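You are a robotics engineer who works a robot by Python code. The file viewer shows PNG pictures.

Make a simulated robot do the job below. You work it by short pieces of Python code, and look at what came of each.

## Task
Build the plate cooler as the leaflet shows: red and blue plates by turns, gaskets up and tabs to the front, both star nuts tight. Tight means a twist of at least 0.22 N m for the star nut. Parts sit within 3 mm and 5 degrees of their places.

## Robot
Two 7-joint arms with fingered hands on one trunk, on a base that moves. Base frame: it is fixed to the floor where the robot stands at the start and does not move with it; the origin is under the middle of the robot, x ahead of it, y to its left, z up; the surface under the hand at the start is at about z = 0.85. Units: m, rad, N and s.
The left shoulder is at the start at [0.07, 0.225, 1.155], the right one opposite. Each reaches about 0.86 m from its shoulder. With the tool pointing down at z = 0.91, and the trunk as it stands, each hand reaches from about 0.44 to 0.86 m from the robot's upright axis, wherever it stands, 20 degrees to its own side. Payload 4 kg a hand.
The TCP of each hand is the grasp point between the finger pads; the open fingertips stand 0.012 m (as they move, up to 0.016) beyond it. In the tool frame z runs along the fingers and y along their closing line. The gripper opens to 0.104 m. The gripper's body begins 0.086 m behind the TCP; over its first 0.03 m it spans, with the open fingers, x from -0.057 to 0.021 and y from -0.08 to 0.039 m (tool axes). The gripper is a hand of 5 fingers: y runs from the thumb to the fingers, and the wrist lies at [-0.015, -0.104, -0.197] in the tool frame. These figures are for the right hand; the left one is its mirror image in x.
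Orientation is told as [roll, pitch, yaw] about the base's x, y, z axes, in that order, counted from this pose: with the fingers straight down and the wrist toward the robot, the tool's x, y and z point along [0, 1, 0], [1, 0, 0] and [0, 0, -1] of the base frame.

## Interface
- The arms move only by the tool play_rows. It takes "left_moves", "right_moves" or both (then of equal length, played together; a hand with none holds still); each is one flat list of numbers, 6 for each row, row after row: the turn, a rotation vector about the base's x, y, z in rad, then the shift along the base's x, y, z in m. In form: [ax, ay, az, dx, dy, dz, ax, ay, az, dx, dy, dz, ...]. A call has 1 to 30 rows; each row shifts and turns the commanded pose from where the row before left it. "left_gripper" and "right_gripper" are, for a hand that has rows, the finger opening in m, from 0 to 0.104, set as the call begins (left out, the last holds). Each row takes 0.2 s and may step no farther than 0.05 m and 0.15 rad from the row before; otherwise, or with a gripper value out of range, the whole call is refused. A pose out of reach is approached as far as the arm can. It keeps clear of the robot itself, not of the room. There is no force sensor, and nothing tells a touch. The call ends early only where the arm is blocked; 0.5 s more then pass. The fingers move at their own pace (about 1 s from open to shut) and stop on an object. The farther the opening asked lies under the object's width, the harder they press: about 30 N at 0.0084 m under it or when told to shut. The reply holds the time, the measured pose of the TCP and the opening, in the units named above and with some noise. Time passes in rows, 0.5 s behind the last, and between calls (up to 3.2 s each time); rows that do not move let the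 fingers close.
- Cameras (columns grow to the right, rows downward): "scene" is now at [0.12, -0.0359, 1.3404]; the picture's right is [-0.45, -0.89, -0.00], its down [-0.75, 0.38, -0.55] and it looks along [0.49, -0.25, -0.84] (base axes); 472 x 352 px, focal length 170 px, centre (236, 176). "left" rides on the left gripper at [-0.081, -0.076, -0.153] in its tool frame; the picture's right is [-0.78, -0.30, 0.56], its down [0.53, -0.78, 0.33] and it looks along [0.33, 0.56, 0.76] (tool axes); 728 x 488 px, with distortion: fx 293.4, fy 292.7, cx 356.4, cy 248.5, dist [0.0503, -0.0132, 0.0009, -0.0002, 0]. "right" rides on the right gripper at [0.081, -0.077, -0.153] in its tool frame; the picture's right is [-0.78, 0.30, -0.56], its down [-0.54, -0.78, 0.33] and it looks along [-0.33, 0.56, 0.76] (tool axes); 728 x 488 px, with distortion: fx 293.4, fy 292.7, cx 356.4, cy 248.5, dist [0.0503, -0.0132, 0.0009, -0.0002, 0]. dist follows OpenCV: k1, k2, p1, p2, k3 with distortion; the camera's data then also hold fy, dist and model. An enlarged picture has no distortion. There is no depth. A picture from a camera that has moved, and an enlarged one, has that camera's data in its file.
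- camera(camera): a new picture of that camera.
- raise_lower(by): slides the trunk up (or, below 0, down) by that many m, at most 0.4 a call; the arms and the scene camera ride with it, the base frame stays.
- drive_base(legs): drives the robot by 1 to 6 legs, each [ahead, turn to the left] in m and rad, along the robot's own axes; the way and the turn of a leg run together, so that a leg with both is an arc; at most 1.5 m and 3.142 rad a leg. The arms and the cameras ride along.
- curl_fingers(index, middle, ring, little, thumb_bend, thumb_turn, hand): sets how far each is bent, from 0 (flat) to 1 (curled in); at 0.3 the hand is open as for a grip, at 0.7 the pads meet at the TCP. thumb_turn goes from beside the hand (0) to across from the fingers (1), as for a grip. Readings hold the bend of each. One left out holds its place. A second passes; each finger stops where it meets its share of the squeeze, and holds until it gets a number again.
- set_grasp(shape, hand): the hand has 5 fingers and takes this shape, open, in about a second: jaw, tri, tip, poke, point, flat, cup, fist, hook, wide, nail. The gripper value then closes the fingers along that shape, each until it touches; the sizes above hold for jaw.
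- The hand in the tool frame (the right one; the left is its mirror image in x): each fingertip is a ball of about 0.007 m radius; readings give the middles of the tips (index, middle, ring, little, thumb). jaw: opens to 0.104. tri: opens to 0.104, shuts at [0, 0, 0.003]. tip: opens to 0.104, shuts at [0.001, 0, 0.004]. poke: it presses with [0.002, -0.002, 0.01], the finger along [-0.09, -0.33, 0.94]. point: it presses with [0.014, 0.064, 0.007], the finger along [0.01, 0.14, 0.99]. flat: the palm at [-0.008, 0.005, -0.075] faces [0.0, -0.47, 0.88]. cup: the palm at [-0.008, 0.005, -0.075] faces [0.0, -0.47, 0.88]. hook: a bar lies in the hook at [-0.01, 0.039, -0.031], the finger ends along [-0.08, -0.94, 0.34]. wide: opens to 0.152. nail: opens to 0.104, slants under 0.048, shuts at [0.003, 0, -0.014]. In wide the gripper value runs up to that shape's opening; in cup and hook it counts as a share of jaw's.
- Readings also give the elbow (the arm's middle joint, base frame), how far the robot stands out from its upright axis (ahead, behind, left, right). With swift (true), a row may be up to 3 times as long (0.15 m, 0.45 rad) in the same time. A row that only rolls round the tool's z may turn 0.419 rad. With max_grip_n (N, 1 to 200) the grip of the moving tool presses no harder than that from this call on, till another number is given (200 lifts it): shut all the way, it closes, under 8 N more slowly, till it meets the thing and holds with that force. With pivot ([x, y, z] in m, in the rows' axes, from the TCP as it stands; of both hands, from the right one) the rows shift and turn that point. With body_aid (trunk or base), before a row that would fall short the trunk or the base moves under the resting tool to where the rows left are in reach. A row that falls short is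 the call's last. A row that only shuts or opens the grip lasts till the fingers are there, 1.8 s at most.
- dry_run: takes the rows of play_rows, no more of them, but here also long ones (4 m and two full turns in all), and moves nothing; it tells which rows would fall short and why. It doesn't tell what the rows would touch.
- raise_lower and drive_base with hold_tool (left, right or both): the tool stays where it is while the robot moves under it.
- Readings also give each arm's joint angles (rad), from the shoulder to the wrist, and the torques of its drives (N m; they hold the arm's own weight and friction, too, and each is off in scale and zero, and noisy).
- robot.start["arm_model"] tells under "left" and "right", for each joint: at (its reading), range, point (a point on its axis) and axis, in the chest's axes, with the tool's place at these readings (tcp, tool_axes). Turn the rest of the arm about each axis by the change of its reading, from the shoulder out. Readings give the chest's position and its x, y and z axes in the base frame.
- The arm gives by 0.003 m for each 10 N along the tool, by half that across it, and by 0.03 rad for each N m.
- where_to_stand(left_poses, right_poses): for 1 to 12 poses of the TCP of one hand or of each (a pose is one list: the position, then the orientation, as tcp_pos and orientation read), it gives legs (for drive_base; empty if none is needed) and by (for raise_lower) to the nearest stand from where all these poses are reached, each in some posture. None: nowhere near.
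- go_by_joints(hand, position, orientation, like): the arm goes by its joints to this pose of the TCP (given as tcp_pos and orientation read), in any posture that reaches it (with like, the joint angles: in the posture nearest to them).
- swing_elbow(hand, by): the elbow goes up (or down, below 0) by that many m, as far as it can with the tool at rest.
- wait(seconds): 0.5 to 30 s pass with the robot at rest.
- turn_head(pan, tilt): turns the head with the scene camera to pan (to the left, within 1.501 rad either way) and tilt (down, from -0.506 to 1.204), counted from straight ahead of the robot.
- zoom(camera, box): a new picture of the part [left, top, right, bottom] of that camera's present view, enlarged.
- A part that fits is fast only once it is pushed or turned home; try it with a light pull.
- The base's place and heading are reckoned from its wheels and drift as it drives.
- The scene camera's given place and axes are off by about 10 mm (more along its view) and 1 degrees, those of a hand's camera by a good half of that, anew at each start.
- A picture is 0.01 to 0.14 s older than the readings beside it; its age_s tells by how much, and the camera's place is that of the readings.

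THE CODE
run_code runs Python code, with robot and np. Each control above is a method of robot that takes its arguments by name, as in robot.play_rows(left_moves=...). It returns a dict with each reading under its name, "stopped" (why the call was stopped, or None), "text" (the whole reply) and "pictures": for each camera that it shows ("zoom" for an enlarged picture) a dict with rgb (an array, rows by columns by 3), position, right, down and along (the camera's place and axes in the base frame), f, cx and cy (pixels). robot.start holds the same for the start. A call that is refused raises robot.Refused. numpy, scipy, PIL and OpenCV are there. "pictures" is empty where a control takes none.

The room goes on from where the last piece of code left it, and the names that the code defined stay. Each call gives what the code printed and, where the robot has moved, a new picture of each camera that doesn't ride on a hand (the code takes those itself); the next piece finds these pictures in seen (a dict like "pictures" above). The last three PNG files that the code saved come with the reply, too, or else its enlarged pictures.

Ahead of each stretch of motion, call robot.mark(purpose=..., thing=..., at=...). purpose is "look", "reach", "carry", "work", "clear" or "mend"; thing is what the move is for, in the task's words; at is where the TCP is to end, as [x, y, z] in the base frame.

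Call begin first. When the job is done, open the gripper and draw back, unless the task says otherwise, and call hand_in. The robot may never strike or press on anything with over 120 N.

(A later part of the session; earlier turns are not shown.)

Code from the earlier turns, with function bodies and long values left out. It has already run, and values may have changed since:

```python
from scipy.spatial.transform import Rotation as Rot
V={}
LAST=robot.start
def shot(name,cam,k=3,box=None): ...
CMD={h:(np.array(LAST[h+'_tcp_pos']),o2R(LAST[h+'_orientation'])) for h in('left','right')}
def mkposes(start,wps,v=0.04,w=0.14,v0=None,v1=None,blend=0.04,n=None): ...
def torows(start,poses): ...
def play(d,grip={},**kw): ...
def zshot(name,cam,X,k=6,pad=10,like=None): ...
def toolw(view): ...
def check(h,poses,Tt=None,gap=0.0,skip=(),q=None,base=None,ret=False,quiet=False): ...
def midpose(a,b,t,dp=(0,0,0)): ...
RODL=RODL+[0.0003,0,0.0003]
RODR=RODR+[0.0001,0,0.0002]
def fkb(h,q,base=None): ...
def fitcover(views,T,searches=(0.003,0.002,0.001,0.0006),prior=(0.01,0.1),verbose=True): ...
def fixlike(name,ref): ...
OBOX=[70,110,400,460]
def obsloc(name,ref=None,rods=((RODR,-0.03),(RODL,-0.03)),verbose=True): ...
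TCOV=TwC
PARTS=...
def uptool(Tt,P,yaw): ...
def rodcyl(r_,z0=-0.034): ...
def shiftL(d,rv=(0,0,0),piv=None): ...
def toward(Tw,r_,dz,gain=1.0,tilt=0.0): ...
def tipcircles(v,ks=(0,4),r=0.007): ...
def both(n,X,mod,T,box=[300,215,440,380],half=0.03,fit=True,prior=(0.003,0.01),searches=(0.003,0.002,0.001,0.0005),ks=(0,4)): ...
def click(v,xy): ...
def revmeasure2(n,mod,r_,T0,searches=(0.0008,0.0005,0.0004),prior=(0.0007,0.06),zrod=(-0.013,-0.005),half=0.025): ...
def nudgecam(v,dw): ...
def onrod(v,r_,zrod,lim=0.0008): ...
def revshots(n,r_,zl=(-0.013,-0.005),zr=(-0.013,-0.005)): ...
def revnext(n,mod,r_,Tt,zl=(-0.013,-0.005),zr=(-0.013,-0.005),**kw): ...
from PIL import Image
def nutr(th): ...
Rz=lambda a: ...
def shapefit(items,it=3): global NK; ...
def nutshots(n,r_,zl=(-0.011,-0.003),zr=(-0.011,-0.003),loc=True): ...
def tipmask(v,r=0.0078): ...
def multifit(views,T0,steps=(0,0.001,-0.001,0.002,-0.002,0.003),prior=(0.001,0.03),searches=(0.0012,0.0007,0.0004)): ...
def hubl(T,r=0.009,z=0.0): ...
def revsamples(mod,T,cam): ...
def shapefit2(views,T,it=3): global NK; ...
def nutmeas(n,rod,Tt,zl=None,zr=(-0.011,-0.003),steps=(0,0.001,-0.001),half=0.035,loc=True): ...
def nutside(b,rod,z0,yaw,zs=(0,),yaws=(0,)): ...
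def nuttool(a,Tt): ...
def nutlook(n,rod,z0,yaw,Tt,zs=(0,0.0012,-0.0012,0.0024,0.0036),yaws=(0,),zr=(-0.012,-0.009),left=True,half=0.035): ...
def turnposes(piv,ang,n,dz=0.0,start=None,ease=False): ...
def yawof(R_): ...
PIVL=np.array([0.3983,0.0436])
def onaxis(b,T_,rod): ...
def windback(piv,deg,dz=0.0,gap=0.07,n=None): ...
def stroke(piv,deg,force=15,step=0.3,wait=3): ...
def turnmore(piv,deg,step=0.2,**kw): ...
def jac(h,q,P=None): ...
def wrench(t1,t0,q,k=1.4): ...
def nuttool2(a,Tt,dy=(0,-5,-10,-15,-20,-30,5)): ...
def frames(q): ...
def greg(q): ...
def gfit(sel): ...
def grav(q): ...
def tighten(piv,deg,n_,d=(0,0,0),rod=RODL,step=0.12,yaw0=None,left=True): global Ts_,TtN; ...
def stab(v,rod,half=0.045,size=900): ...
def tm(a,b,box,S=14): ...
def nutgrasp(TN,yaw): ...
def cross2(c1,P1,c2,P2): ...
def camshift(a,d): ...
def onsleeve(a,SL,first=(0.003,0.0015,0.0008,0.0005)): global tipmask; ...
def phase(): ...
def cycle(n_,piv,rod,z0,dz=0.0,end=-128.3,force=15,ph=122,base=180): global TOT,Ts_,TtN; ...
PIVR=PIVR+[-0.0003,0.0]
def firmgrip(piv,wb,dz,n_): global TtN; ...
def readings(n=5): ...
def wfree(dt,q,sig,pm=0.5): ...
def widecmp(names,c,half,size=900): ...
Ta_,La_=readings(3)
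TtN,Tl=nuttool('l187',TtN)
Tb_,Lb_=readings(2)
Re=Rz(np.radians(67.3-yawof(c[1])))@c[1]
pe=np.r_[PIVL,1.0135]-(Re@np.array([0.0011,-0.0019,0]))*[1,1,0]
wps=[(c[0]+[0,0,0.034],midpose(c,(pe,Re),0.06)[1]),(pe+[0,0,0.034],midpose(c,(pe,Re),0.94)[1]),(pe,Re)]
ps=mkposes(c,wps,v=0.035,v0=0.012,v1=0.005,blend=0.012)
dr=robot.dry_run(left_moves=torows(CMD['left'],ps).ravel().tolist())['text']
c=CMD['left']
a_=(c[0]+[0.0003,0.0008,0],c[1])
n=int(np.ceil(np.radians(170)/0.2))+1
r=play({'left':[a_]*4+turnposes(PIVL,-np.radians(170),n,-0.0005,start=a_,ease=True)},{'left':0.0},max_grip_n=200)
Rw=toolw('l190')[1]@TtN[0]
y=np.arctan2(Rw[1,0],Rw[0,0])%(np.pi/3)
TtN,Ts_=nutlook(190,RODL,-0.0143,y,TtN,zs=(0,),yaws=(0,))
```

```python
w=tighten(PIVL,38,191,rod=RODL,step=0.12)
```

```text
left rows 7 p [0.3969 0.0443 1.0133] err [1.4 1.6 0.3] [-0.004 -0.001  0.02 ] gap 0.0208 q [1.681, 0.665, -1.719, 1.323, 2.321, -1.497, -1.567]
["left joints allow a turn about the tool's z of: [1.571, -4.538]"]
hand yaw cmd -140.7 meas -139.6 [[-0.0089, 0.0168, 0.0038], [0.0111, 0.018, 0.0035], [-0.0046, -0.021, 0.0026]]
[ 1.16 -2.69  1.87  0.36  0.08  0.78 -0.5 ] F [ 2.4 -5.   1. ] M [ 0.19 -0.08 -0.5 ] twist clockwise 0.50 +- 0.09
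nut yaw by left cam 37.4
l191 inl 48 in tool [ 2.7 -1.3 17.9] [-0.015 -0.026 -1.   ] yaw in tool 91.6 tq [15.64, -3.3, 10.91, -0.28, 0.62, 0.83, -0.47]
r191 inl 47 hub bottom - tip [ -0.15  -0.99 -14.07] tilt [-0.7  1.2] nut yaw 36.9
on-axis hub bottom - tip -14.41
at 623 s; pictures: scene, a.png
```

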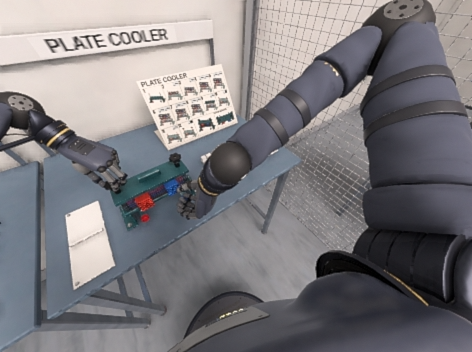

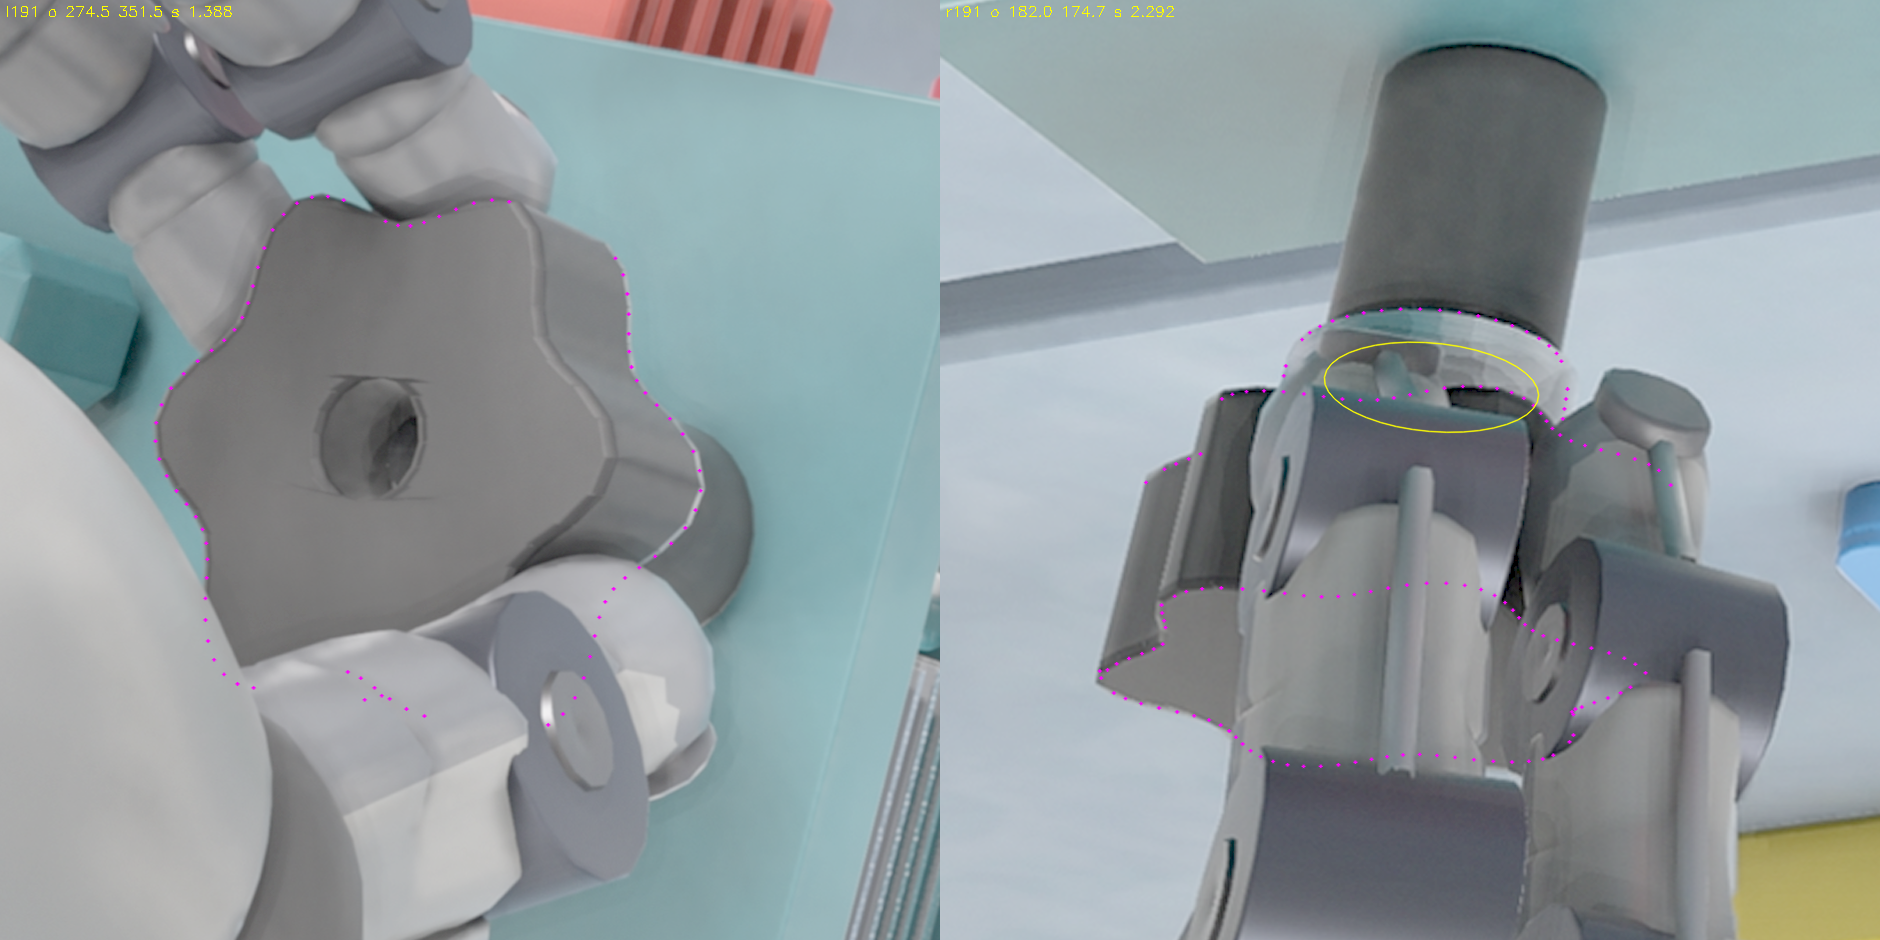

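```python
w=tighten(PIVL,7,192,-0.0012*CMD['left'][1][:,0]*[1,1,0],rod=RODL,step=0.06)
Ta_,La_=readings(2)
```

```text
left rows 4 p [0.3972 0.0442 1.0134] err [2.4 0.2 0.4] [-0.003 -0.006  0.024] gap 0.0211 q [1.682, 0.627, -1.73, 1.281, 2.323, -1.566, -1.672]
["left joints allow a turn about the tool's z of: [1.571, -4.538]"]
hand yaw cmd -147.7 meas -146.3 [[-0.008, 0.0171, 0.0033], [0.011, 0.0164, 0.0031], [-0.0068, -0.0212, 0.0028]]
[ 0.38 -1.87  1.08  0.87  0.22 -0.09 -0.46] F [-0.2 -2.2  1. ] M [ 0.12 -0.04 -0.6 ] twist clockwise 0.60 +- 0.09
nut yaw by left cam 36.8
l192 inl 55 in tool [ 2.4 -1.3 17.9] [-0.023 -0.026 -0.999] yaw in tool 85.0 tq [15.13, -2.44, 9.97, 0.18, 0.76, -0.1, -0.43]
r192 inl 49 hub bottom - tip [ -0.11  -1.01 -14.03] tilt [-0.7  1.1] nut yaw 36.1
on-axis hub bottom - tip -14.37
[[ 0.38 -1.87  1.08  0.87  0.22 -0.09 -0.46]
 [ 0.11 -2.24  0.94  1.18  0.41 -0.03 -0.46]
 [ 0.4  -1.85  0.92  1.09  0.42 -0.11 -0.42]]
sd [0.161 0.22  0.084 0.161 0.113 0.042 0.023] rot err [-0.0031 -0.004   0.0238] [0.0003 0.0013 0.    ]
at 625 s; pictures: scene, a.png
```

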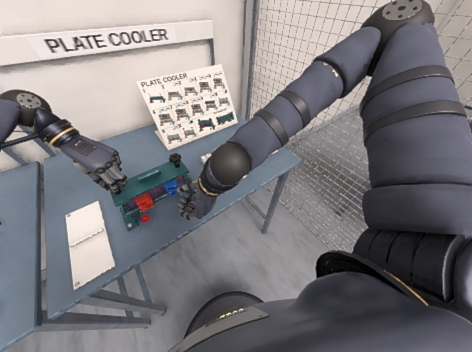

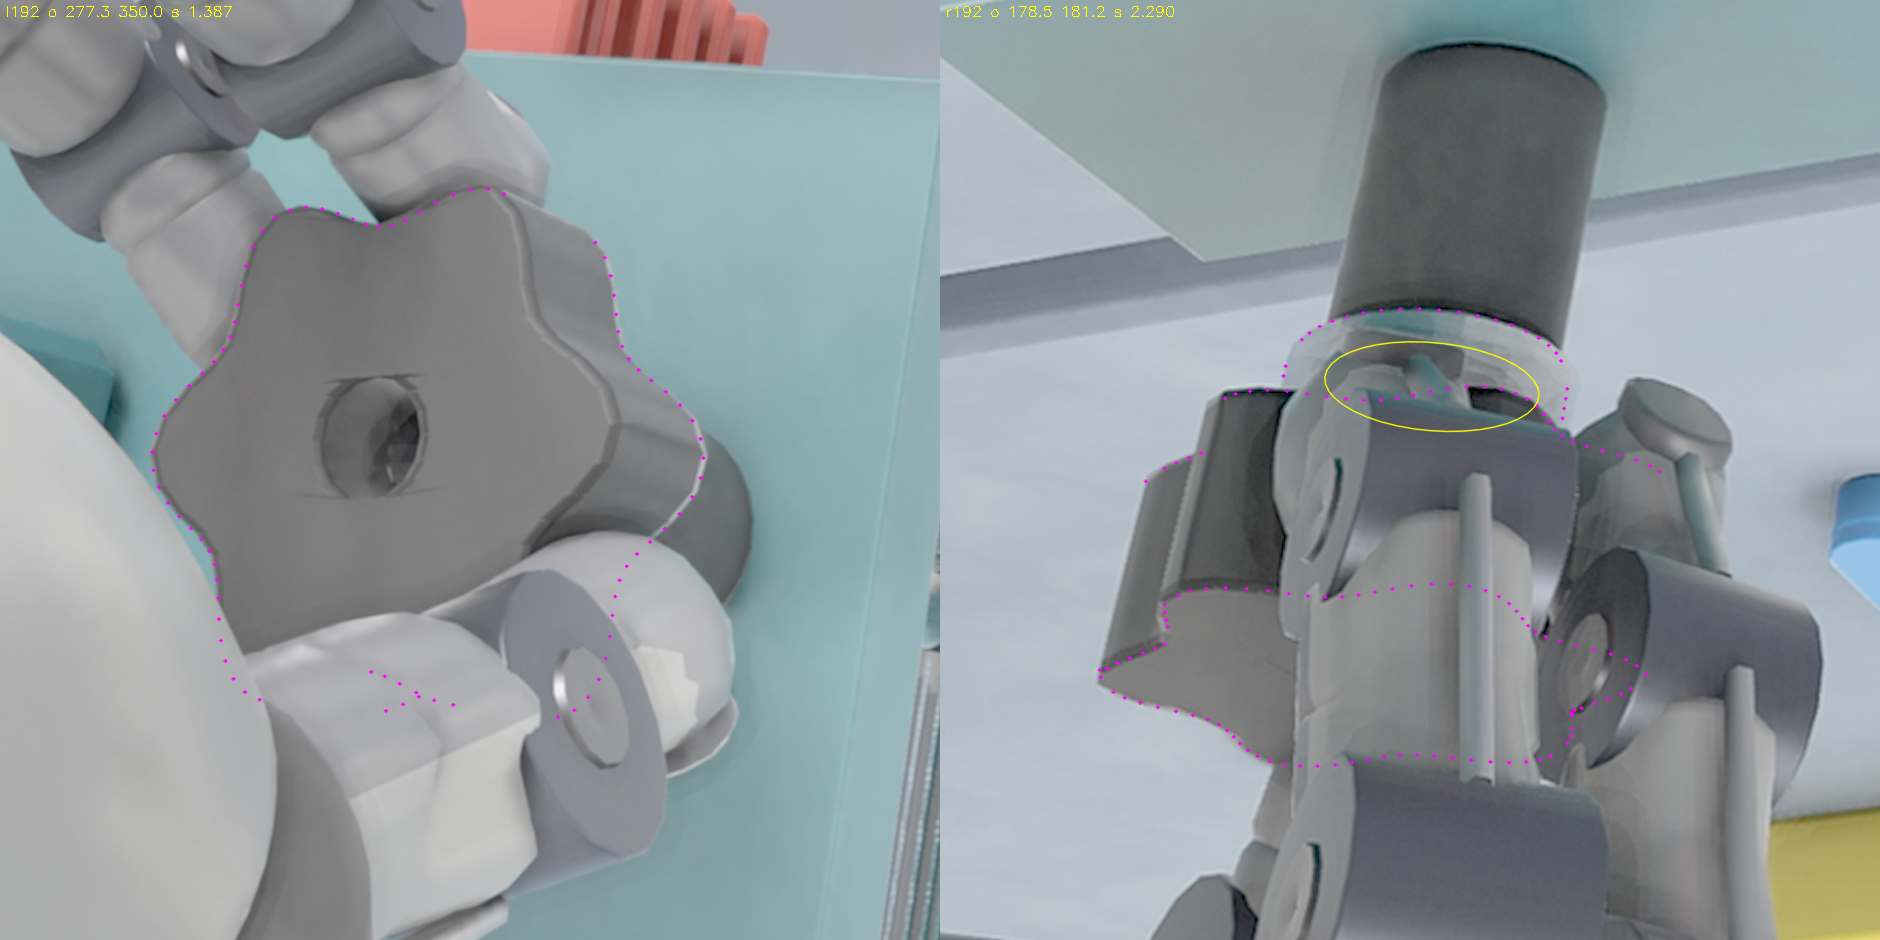

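```python
robot.mark(purpose='clear',thing='star nut 1',at=[float(x) for x in CMD['left'][0]])
r=play({'left':[CMD['left']]*2},{'left':0.068});Tb_,Lb_=readings(1)
wfree(Ta_.mean(0)-Tb_.mean(0),LAST['left_joint angles'],np.array([.3,.35,.25,.3,.06,.06,.025]),0.2)
print('hand turn on release',np.round(Rot.from_matrix(fkb('left',np.mean([x['left_joint angles'] for x in Lb_],0))[1]@fkb('left',np.mean([x['left_joint angles'] for x in La_],0))[1].T).as_rotvec(),4))
TtN,Ts_=nutlook(193,RODL,-0.0144,np.radians(37),TtN,zs=(0,),yaws=(0,0.1,-0.1));onaxis('r193',Ts_,RODL)
zshot('r193R','right',np.array([RODR+[0,0,0.03],RODR-[0,0,0.04]]),6,pad=35);fixlike('r193R','r193w');TR_=nutside('r193R',RODR,-0.0145,np.radians(20));onaxis('r193R',TR_,RODR)
_=fitcover(['r193w'],TCOV)
```

```text
left rows 2 p [0.3953 0.043  1.0133] err [ 0.5 -1.   0.3] [-0.001  0.     0.003] gap 0.0667 q [1.682, 0.616, -1.728, 1.271, 2.325, -1.58, -1.684]
["left joints allow a turn about the tool's z of: [1.571, -4.538]"]
[[-0.24  0.57 -0.35 -0.19 -0.02 -0.03 -0.03]
 [-0.16  0.82  0.17  0.2  -0.02 -0.07  0.02]]
sd [0.057 0.177 0.368 0.276 0.    0.028 0.035] rot err [-0.0015  0.0002  0.0029] [0. 0. 0.]
F [-0.5 -3.7  1.2] M [ 0.33 -0.05 -0.66] sd [0.86 0.59 0.47 0.12 0.17 0.08] res [-0.08 -0.43  0.18 -0.1  -0.02 -0.02  0.  ]
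hand turn on release [-0.0011  0.0022 -0.0197]
l193 inl 80 in tool [ 1.  -3.2 18.7] [-0.003 -0.006 -1.   ] yaw in tool 82.7 tq [14.66, 0.27, 9.03, -0.5, 0.53, -0.09, 0.05]
r193 inl 60 hub bottom - tip [ -0.9   -1.92 -13.4 ] tilt [-0.3  0.9] nut yaw 39.0
on-axis hub bottom - tip -14.22
r193R inl 95 hub bottom - tip [ -1.93  -0.76 -12.97] tilt [-0.2  0.2] nut yaw 20.5
on-axis hub bottom - tip -14.27
cover n [283] med mm 0.03 inl 246 c [ 0.3938 -0.0685  0.9723] u [ 0.0592  0.9982 -0.0014] n [0.0106 0.0008 0.9999]
at 627 s; pictures: scene, a.png
```

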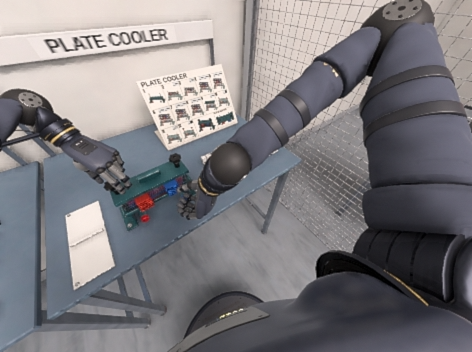

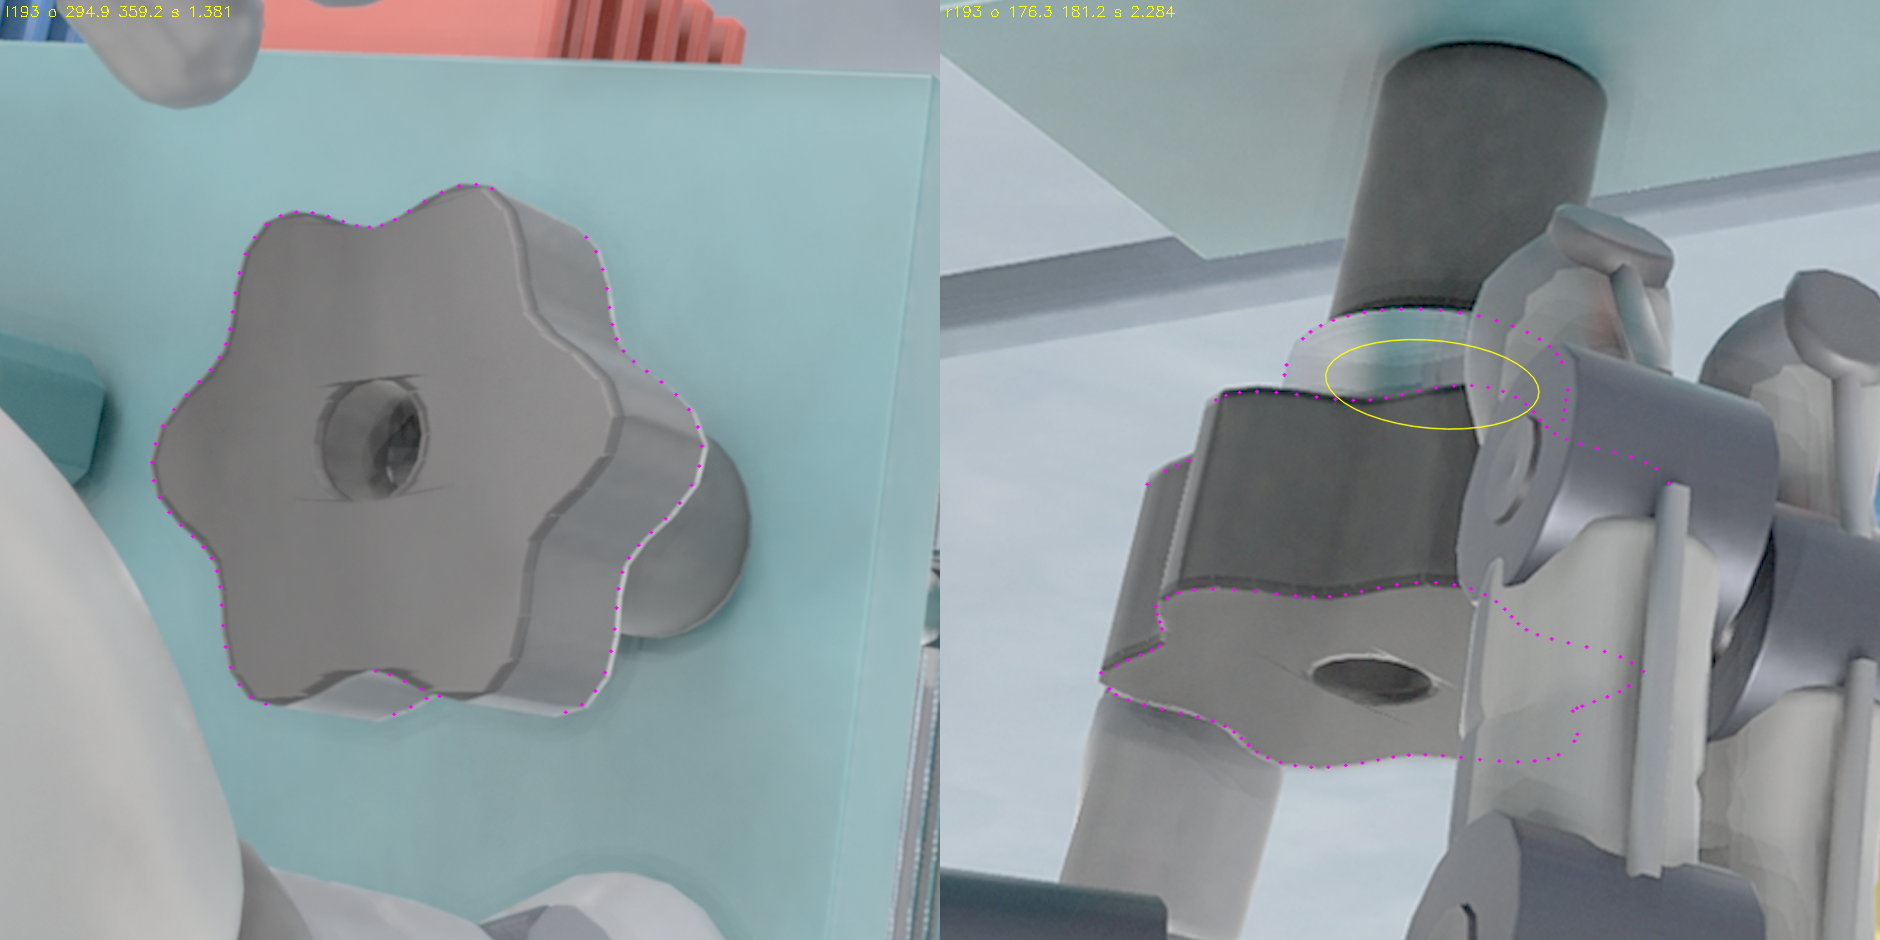

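```python
c=CMD['left'];Re=Rz(np.radians(-81.7-yawof(c[1])))@c[1];pe=np.r_[PIVR,1.0127]-(Re@np.array([0.0016,-0.0024,0]))*[1,1,0]
wps=[(c[0]+[0,0,0.034],midpose(c,(pe,Re),0.06)[1]),(pe+[0,0,0.034],midpose(c,(pe,Re),0.94)[1]),(pe,Re)]
ps=mkposes(c,wps,v=0.035,v0=0.012,v1=0.005,blend=0.012);check('left',ps,gap=0.068)
robot.mark(purpose='reach',thing='star nut 2',at=[float(x) for x in pe])
play({'left':ps})
TtN=(Rot.from_euler('z',107,degrees=True).as_matrix()@np.diag([1,-1,-1.]),np.array([0.0016,-0.0026,0.018]))
shot('l194','left',6,[270,200,500,400]);TtN=nuttool2('l194',TtN,(0,-8,8))
TtN,Ts_=nutlook(194,RODR,-0.0144,np.radians(20),TtN,zs=(0,),yaws=(0,));onaxis('r194',Ts_,RODR);R194=dict(LAST)
```

```text
rows 12 near: [('hand', 'nutL', 8, 0), ('hand', 'nutR', 11, 11), ('hand', 'handle', 17, 11), ('hand', 'sl2', 25, 11), ('hand', 'rodR', 25, 6), ('hand', 'rodL', 28, 0), ('hand', 'cov', 28, 11), ('hand', 'sl1', 34, 0), ('hand', 'stack', 39, 11)]
  ik err max 0.0000 margin 0.38 q end [ 1.46  0.41 -1.38  1.49  1.53 -1.07 -0.11]
left rows 12 p [ 0.3914 -0.1482  1.0136] err [ 0.5 -2.   0.9] [-0.001  0.004  0.001] gap 0.0667 q [1.904, 0.354, -2.021, 1.482, 2.087, -0.654, -0.25]
["left joints allow a turn about the tool's z of: [1.396, -1.396]"]
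l194 inl 72 in tool [ 0.1 -4.5 19.5] [-0.008 -0.002 -1.   ] yaw in tool 105.9 tq [15.24, 0.63, 8.37, -2.24, 0.05, 0.6, 0.13]
r194 inl 99 hub bottom - tip [ -2.05  -0.8  -12.84] tilt [-0.2  0.3] nut yaw 20.6
on-axis hub bottom - tip -14.21
at 630 s; pictures: scene, a.png
```

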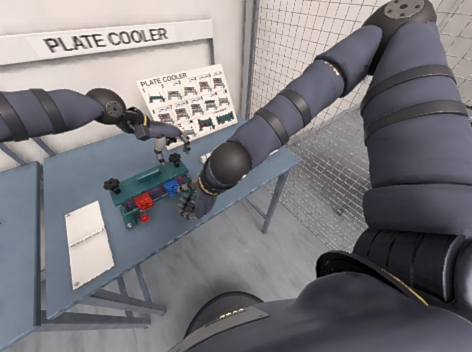

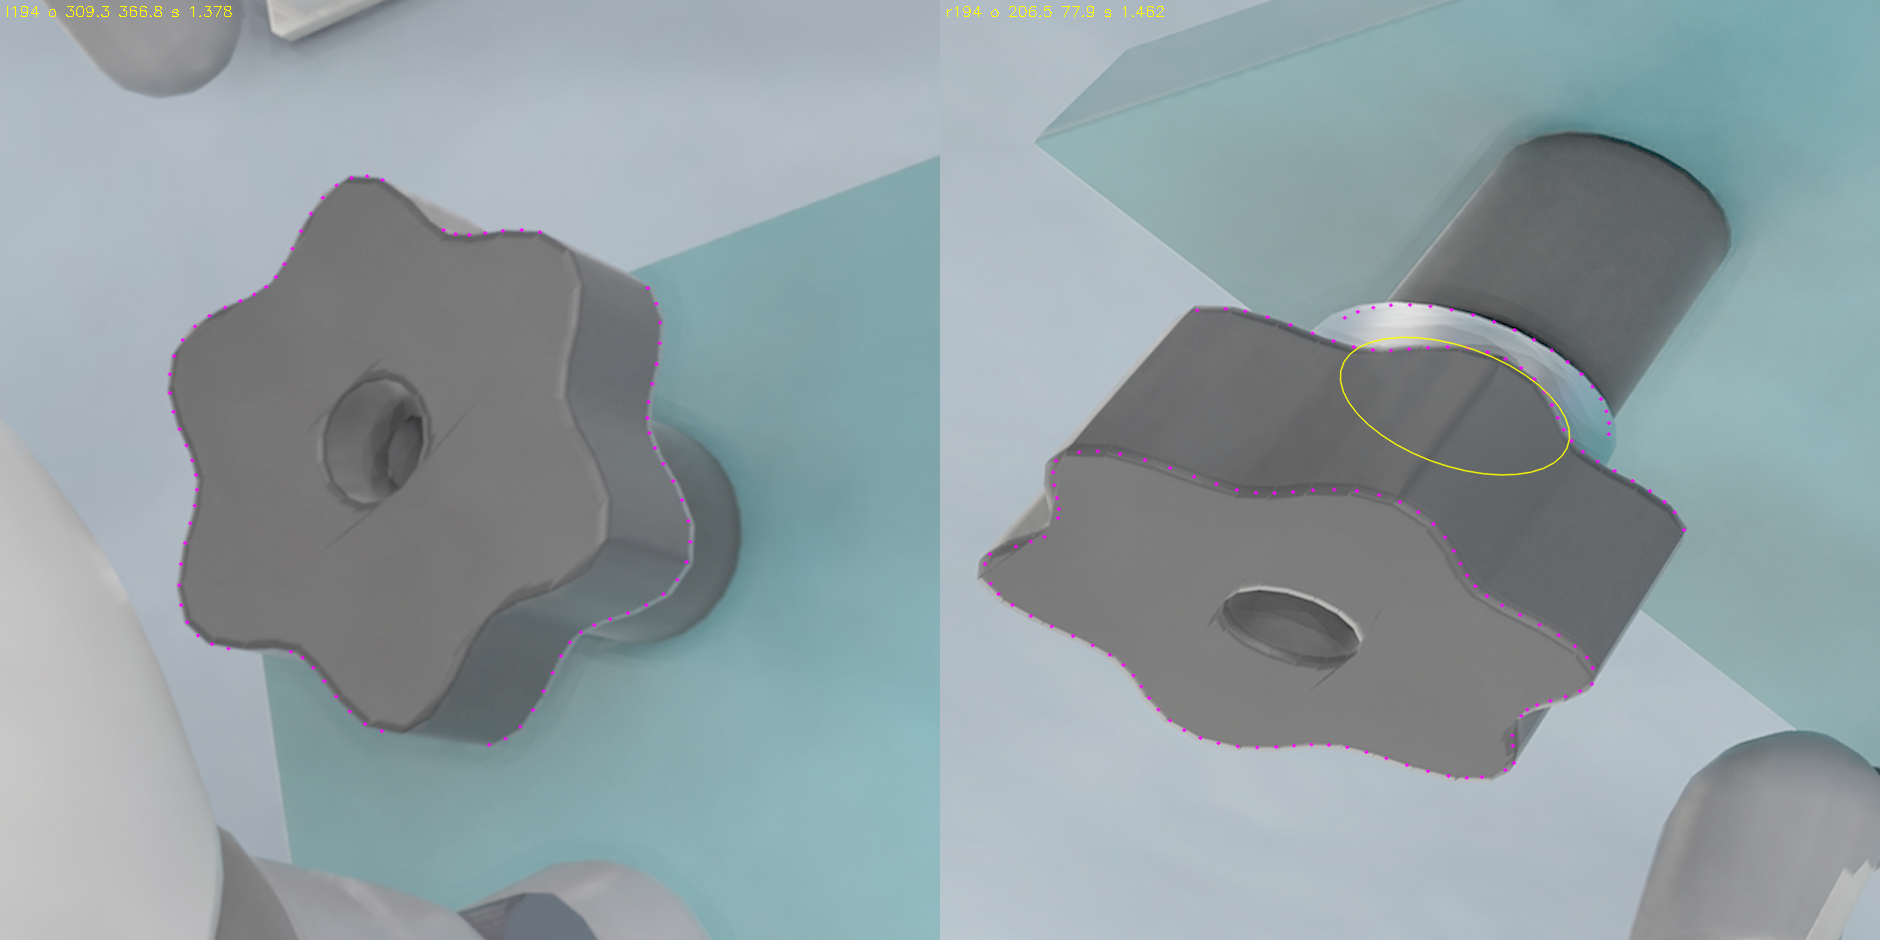

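```python
robot.mark(purpose='work',thing='star nut 2',at=[0.390,-0.145,1.012])
c=CMD['left'];a_=(c[0]+c[1]@np.array([-0.0019,-0.0014,0.0012]),c[1]);piv=(a_[0]+a_[1]@np.array([0.003,-0.0027,0]))[:2]
r=play({'left':[a_]*4+turnposes(piv,-np.radians(21),5,0,start=a_,ease=True)},{'left':0.0},max_grip_n=200)
print([r['left_fingertips'][k] for k in(0,1,4)]);wrench(r['left_joint torques'],grav(r['left_joint angles']),r['left_joint angles'],1.0)
Ta_,La_=readings(2)
TtN=(Rz(np.radians(-18))@TtN[0],np.array([0.0025,-0.002,0.018]));shot('l195','left',6,[270,200,500,400]);TtN=nuttool2('l195',TtN,(0,-5,5,10,15))
TtN,Ts_=nutlook(195,RODR,-0.0144,np.radians(20),TtN,zs=(0,),yaws=(0,-0.1,-0.2));onaxis('r195',Ts_,RODR)
```

```text
left rows 9 p [ 0.3874 -0.1447  1.0114] err [-0.4 -0.7 -0.1] [ 0.001 -0.     0.006] gap 0.026 q [1.751, 0.353, -1.829, 1.325, 2.22, -0.915, -0.764]
["left joints allow a turn about the tool's z of: [1.222, -1.92]"]
[[-0.0088, 0.0164, 0.0043], [0.011, 0.0194, 0.0027], [-0.0034, -0.023, 0.0024]]
F [ 0.4 -0.5  0. ] M [-0.04 -0.08  0.03] twist clockwise -0.03 +- 0.11
[[ 0.36  0.34  0.12  0.19 -0.13  0.27 -0.04]
 [ 0.76 -0.17  0.1  -0.48 -0.19  0.34 -0.06]
 [ 0.42  0.71  0.3  -0.59 -0.25  0.44 -0.08]]
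sd [0.218 0.442 0.111 0.423 0.06  0.086 0.02 ] rot err [ 0.001  -0.0003  0.0065] [0. 0. 0.]
l195 inl 57 in tool [ 3.4 -1.5 17.3] [ 0.01   0.005 -1.   ] yaw in tool 86.1 tq [15.95, 0.77, 9.57, -2.04, 0.06, 0.87, -0.05]
r195 inl 63 hub bottom - tip [ -1.43  -0.46 -13.4 ] tilt [-0.4  0.3] nut yaw 20.1
on-axis hub bottom - tip -14.33
at 633 s; pictures: scene, a.png
```

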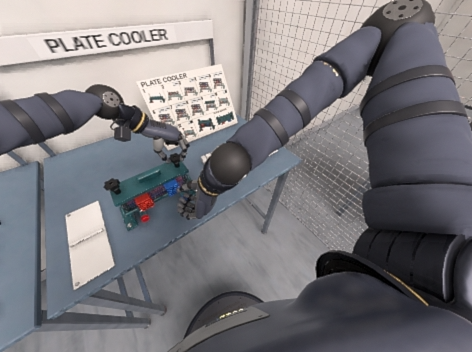

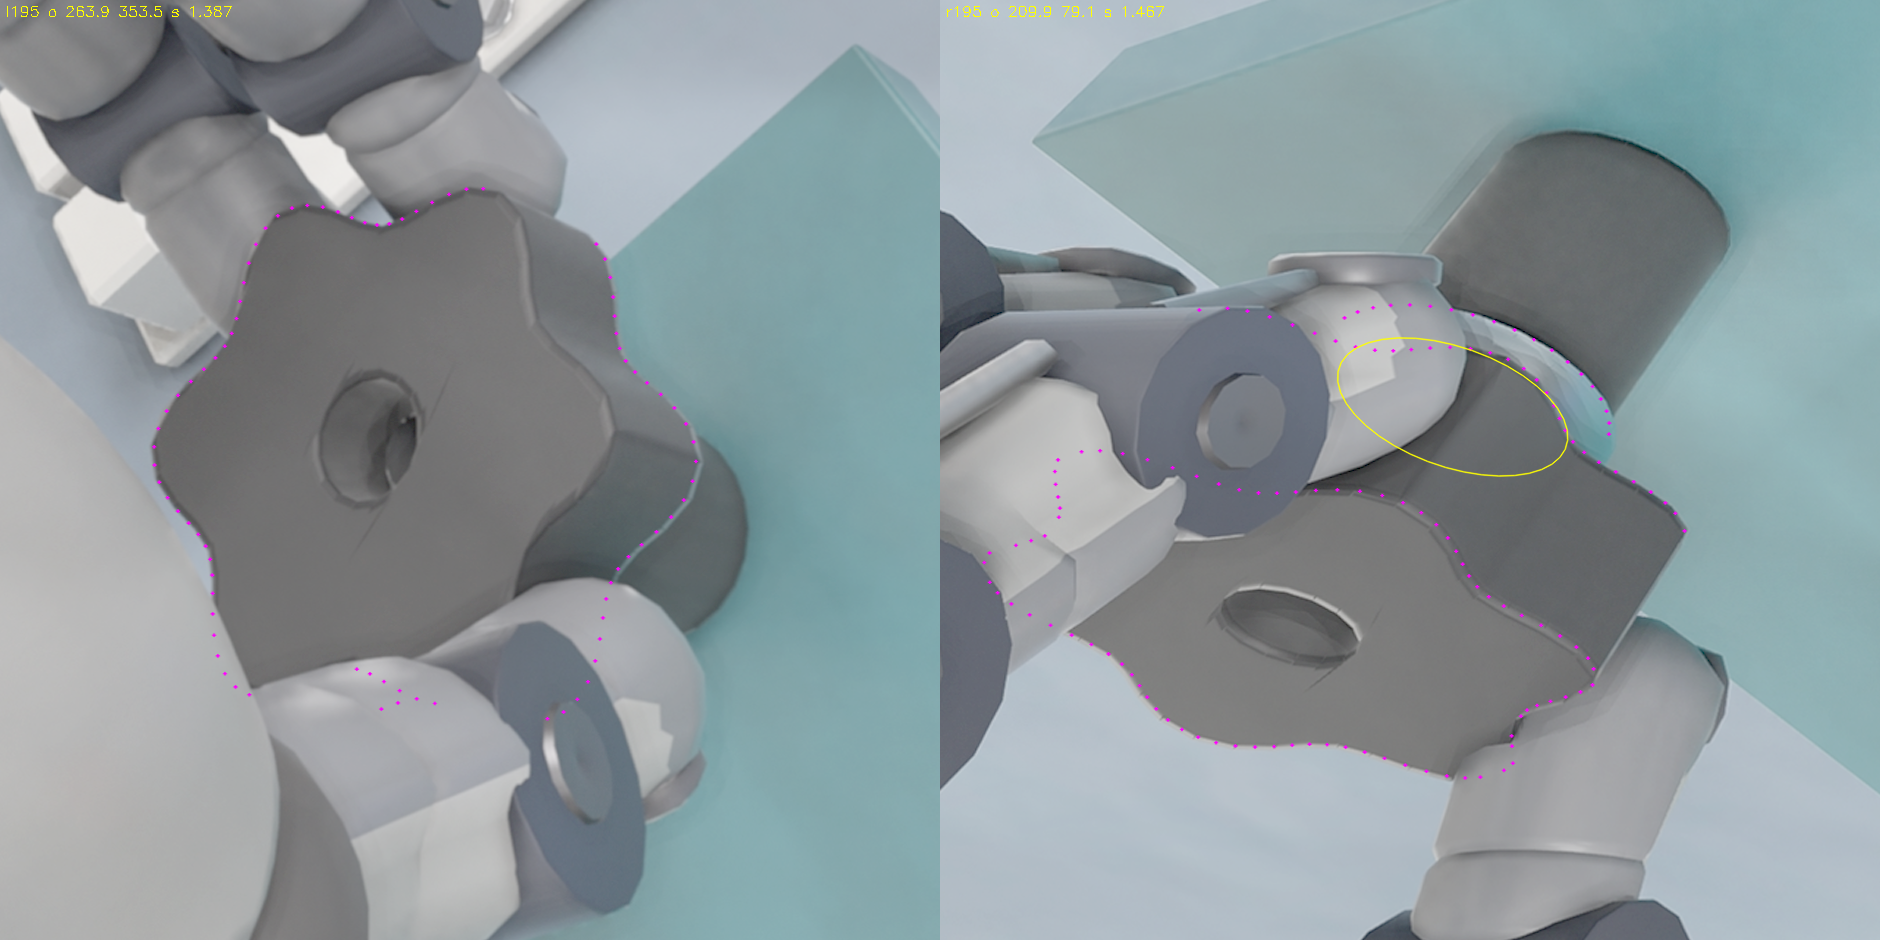

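```python
for x in La_:print(x['time_s'],x['left_finger_gap'],x['left_bend'],[x['left_fingertips'][k] for k in(0,1,4)])
for v in('l157','l158','l175','l176','l178','l179','l185','l186','l190','l191','l192'):
    x=V[v]['st'];print(v,x['left_finger_gap'],x['left_bend'],[x['left_fingertips'][k] for k in(0,1,4)])
print(LAST['text'])
```

```text
632.2 0.026 [0.63, 0.61, 0.98, 0.99, 0.57, 1.0] [[-0.0088, 0.0164, 0.0043], [0.011, 0.0194, 0.0027], [-0.0034, -0.023, 0.0024]]
632.7 0.0235 [0.63, 0.61, 1.0, 1.0, 0.57, 1.0] [[-0.0084, 0.0169, 0.004], [0.011, 0.0194, 0.0027], [-0.0033, -0.0217, 0.0036]]
633.2 0.0233 [0.63, 0.61, 1.0, 1.0, 0.57, 1.0] [[-0.0084, 0.0169, 0.004], [0.0106, 0.0198, 0.0036], [-0.0033, -0.021, 0.0017]]
l157 0.0217 [0.61, 0.61, 1.0, 1.0, 0.57, 1.0] [[-0.007, 0.0192, 0.0037], [0.0071, 0.0192, 0.0044], [-0.0004, -0.0229, 0.0038]]
l158 0.0212 [0.61, 0.61, 1.0, 1.0, 0.57, 1.0] [[-0.007, 0.0192, 0.0037], [0.0071, 0.0192, 0.0044], [0.0, -0.0236, 0.0025]]
l175 0.0224 [0.63, 0.62, 1.0, 1.0, 0.57, 1.0] [[-0.0088, 0.016, 0.0043], [0.0083, 0.0176, 0.004], [-0.0013, -0.0237, 0.0034]]
l176 0.0198 [0.64, 0.62, 1.0, 1.0, 0.57, 1.0] [[-0.0104, 0.0153, 0.0041], [0.0098, 0.0172, 0.0037], [-0.0006, -0.023, 0.0028]]
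l178 0.027 [0.61, 0.62, 0.99, 1.0, 0.57, 1.0] [[-0.0088, 0.0182, 0.0038], [0.0092, 0.0183, 0.003], [-0.0002, -0.023, 0.0032]]
l179 0.0225 [0.63, 0.62, 1.0, 1.0, 0.57, 1.0] [[-0.0097, 0.0163, 0.0035], [0.011, 0.0187, 0.003], [-0.0024, -0.0236, 0.0034]]
l185 0.0207 [0.64, 0.62, 1.0, 1.0, 0.57, 1.0] [[-0.0089, 0.0153, 0.0029], [0.0113, 0.0183, 0.0039], [-0.0002, -0.023, 0.002]]
l186 0.0198 [0.63, 0.64, 1.0, 1.0, 0.58, 0.96] [[-0.0092, 0.0164, 0.004], [0.0121, 0.0152, 0.0034], [-0.0105, -0.0214, 0.0021]]
l190 0.0204 [0.63, 0.62, 1.0, 1.0, 0.58, 1.0] [[-0.0089, 0.0155, 0.0036], [0.0111, 0.018, 0.0035], [-0.0015, -0.0216, 0.0028]]
l191 0.0208 [0.62, 0.62, 1.0, 1.0, 0.58, 0.99] [[-0.0089, 0.0168, 0.0038], [0.0111, 0.018, 0.0035], [-0.0046, -0.021, 0.0026]]
l192 0.0211 [0.62, 0.63, 1.0, 1.0, 0.59, 0.98] [[-0.008, 0.0171, 0.0033], [0.011, 0.0164, 0.0031], [-0.0068, -0.0212, 0.0028]]
time_s: 633.2
left_tcp_pos: [0.387, -0.1446, 1.0115]
left_orientation: [-0.003, 0.002, -1.786]
left_finger_gap: 0.0233
left_shape: tri
left_bend: [0.63, 0.61, 1.0, 1.0, 0.57, 1.0]
left_fingertips: [[-0.0084, 0.0169, 0.004], [0.0106, 0.0198, 0.0036], [0.0252, -0.0055, -0.0646], [0.0372, -0.0058, -0.0699], [-0.0033, -0.021, 0.0017]]
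left_joint angles: [1.752, 0.353, -1.831, 1.326, 2.22, -0.915, -0.763]
left_joint torques: [15.95, 0.77, 9.57, -2.04, 0.06, 0.87, -0.05]
left_elbow: [0.2968, 0.2334, 1.2537]
right_tcp_pos: [0.2469, -0.0978, 1.0097]
right_orientation: [-0.212, 1.173, -2.836]
right_finger_gap: 0.011
right_shape: jaw
right_bend: [0.66, 0.65, 0.65, 0.65, 0.65, 1.0]
right_fingertips: [[0.0064, 0.0138, 0.004], [-0.0108, 0.014, 0.0038], [-0.0283, 0.0136, -0.0007], [-0.0431, 0.0163, -0.0115], [-0.0018, -0.0134, 0.0028]]
right_joint angles: [2.105, 0.534, -2.171, 2.386, -2.03, 0.723, 1.314]
right_joint torques: [12.35, -0.26, 5.31, -2.24, -0.36, -0.26, 0.08]
right_elbow: [0.0613, -0.4279, 1.338]
trunk travel left (down, up): [-0.692, 0.248]
robot x, y, heading: [-0.1587, 0.0224, -0.268]
stands out: [0.635, 0.27, 0.397, 0.454]
chest position: [-0.1563, 0.0235, 1.1989]
chest axes: [[0.9654, -0.2607, 0.0002], [0.2607, 0.9654, -0.0002], [-0.0002, 0.0002, 1.0]]
head pan, tilt: [-0.398, 0.85]
at 633 s; pictures: none, as the robot has not moved
```

```python
w=tighten(piv,12,196,rod=RODR,step=0.08)
Ta_,La_=readings(2)
```

```text
left rows 4 p [ 0.3902 -0.144   1.0122] err [ 2.7 -0.8  0.7] [ 0.001 -0.003  0.023] gap 0.0234 q [1.693, 0.312, -1.749, 1.21, 2.26, -1.077, -0.995]
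["left joints allow a turn about the tool's z of: [1.047, -2.094]"]
hand yaw cmd -114.7 meas -113.4 [[-0.008, 0.0183, 0.0038], [0.0096, 0.0196, 0.0035], [-0.0075, -0.0218, 0.0017]]
[-0.41 -0.16 -0.74  1.03  0.04 -0.74 -0.35] F [-1.4  1.8 -0.5] M [-0.03  0.   -0.5 ] twist clockwise 0.50 +- 0.10
nut yaw by left cam 19.8
l196 inl 56 in tool [ 1.5 -2.  17.5] [ 0.007  0.004 -1.   ] yaw in tool 75.0 tq [15.59, -0.06, 8.34, -0.03, 0.44, -0.4, -0.32]
r196 inl 59 hub bottom - tip [ -1.01   0.1  -13.68] tilt [-0.1 -0.3] nut yaw 20.4
on-axis hub bottom - tip -14.24
[[-0.41 -0.16 -0.74  1.03  0.04 -0.74 -0.35]
 [-0.58  0.16 -0.87  1.62 -0.01 -0.85 -0.39]
 [-0.77  0.27 -0.67  1.49  0.03 -0.83 -0.39]]
sd [0.179 0.224 0.099 0.313 0.025 0.057 0.023] rot err [-0.0011 -0.0033  0.0259] [0.0015 0.0004 0.0024]
at 636 s; pictures: scene, a.png
```

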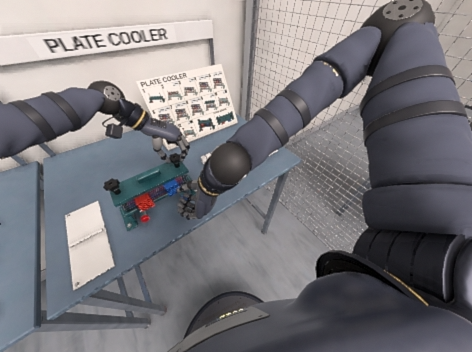

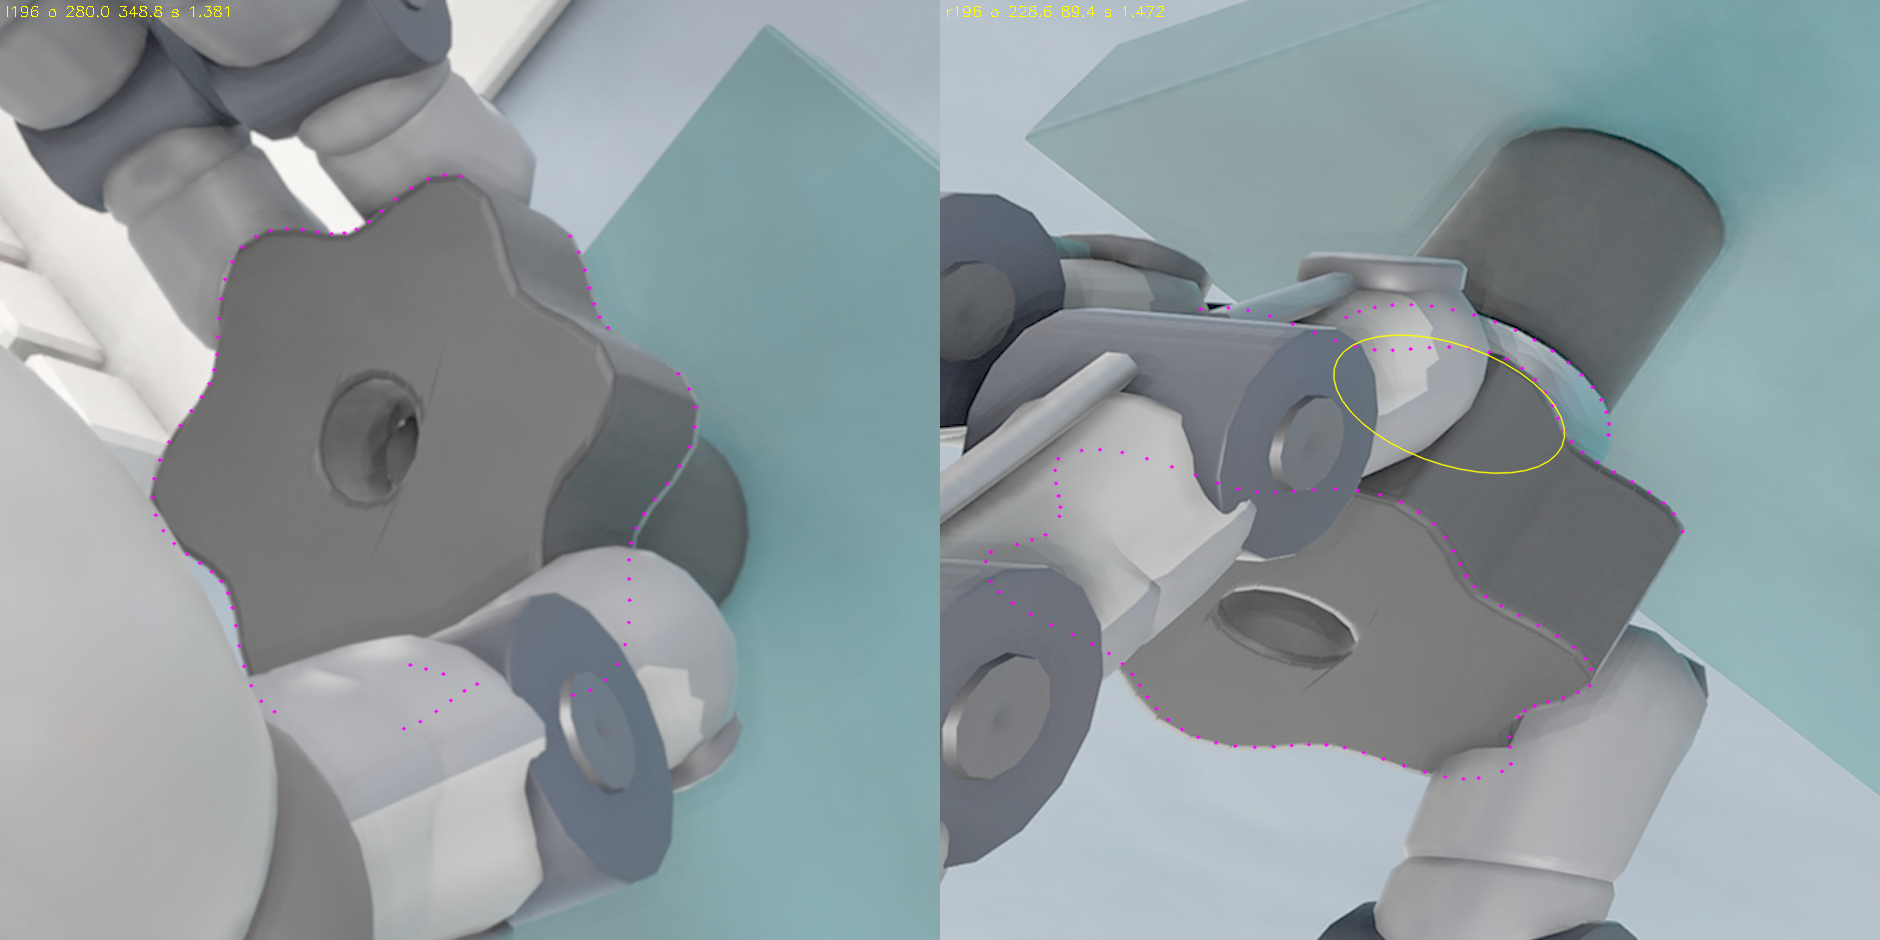

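```python
robot.mark(purpose='clear',thing='star nut 2',at=[float(x) for x in CMD['left'][0]])
r=play({'left':[CMD['left']]*2},{'left':0.07});Tb_=np.array([np.array(r['left_joint torques'])-grav(r['left_joint angles'])])
wfree(Ta_.mean(0)-Tb_.mean(0),LAST['left_joint angles'],np.array([.4,.4,.3,.3,.06,.06,.03]),0.2)
print('hand turn on release',np.round(Rot.from_matrix(fkb('left',r['left_joint angles'])[1]@fkb('left',np.mean([x['left_joint angles'] for x in La_],0))[1].T).as_rotvec(),4))
shot('r197w','right',3,OBOX);obsloc('r197w',rods=(),verbose=True);shot('r197','right',6,[75,130,335,440]);fixlike('r197','r197w')
TCf=fitcover(['r197w'],TCOV)
for rod,y in((RODL,38.),(RODR,20.)):onaxis('r197',nutside('r197',rod,-0.0143,np.radians(y)),rod)
im=V['r197']['rgb'][::-1,::-1];Image.fromarray((255*(im/255.)**0.7).astype(np.uint8)).save('a.png')
```

```text
left rows 2 p [ 0.3881 -0.1433  1.0122] err [ 0.6 -0.1  0.7] [ 0.    -0.002  0.003] gap 0.0696 q [1.691, 0.309, -1.745, 1.203, 2.264, -1.093, -1.014]
["left joints allow a turn about the tool's z of: [1.047, -2.094]"]
F [-1.4  1.9 -0.7] M [-0.07  0.04 -0.58] sd [0.77 0.74 0.59 0.15 0.16 0.1 ] res [-0.06  0.11 -0.   -0.    0.01  0.   -0.  ]
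hand turn on release [ 0.0018  0.0016 -0.0229]
r197w features 21 med px 0.27 d [ 0.9  0.2 -1.1  0.2 -0.1 -0.2] rods []
cover n [260] med mm 0.03 inl 247 c [ 0.394  -0.0685  0.9721] u [ 0.0582  0.9983 -0.0004] n [ 0.0093 -0.0001  1.    ]
r197 inl 79 hub bottom - tip [ -1.53  -2.29 -13.37] tilt [-0.1  0.9] nut yaw 36.9
on-axis hub bottom - tip -14.45
r197 inl 87 hub bottom - tip [ -1.91  -0.66 -13.1 ] tilt [-0.3  0.3] nut yaw 20.3
on-axis hub bottom - tip -14.36
at 637 s; pictures: scene, a.png
```

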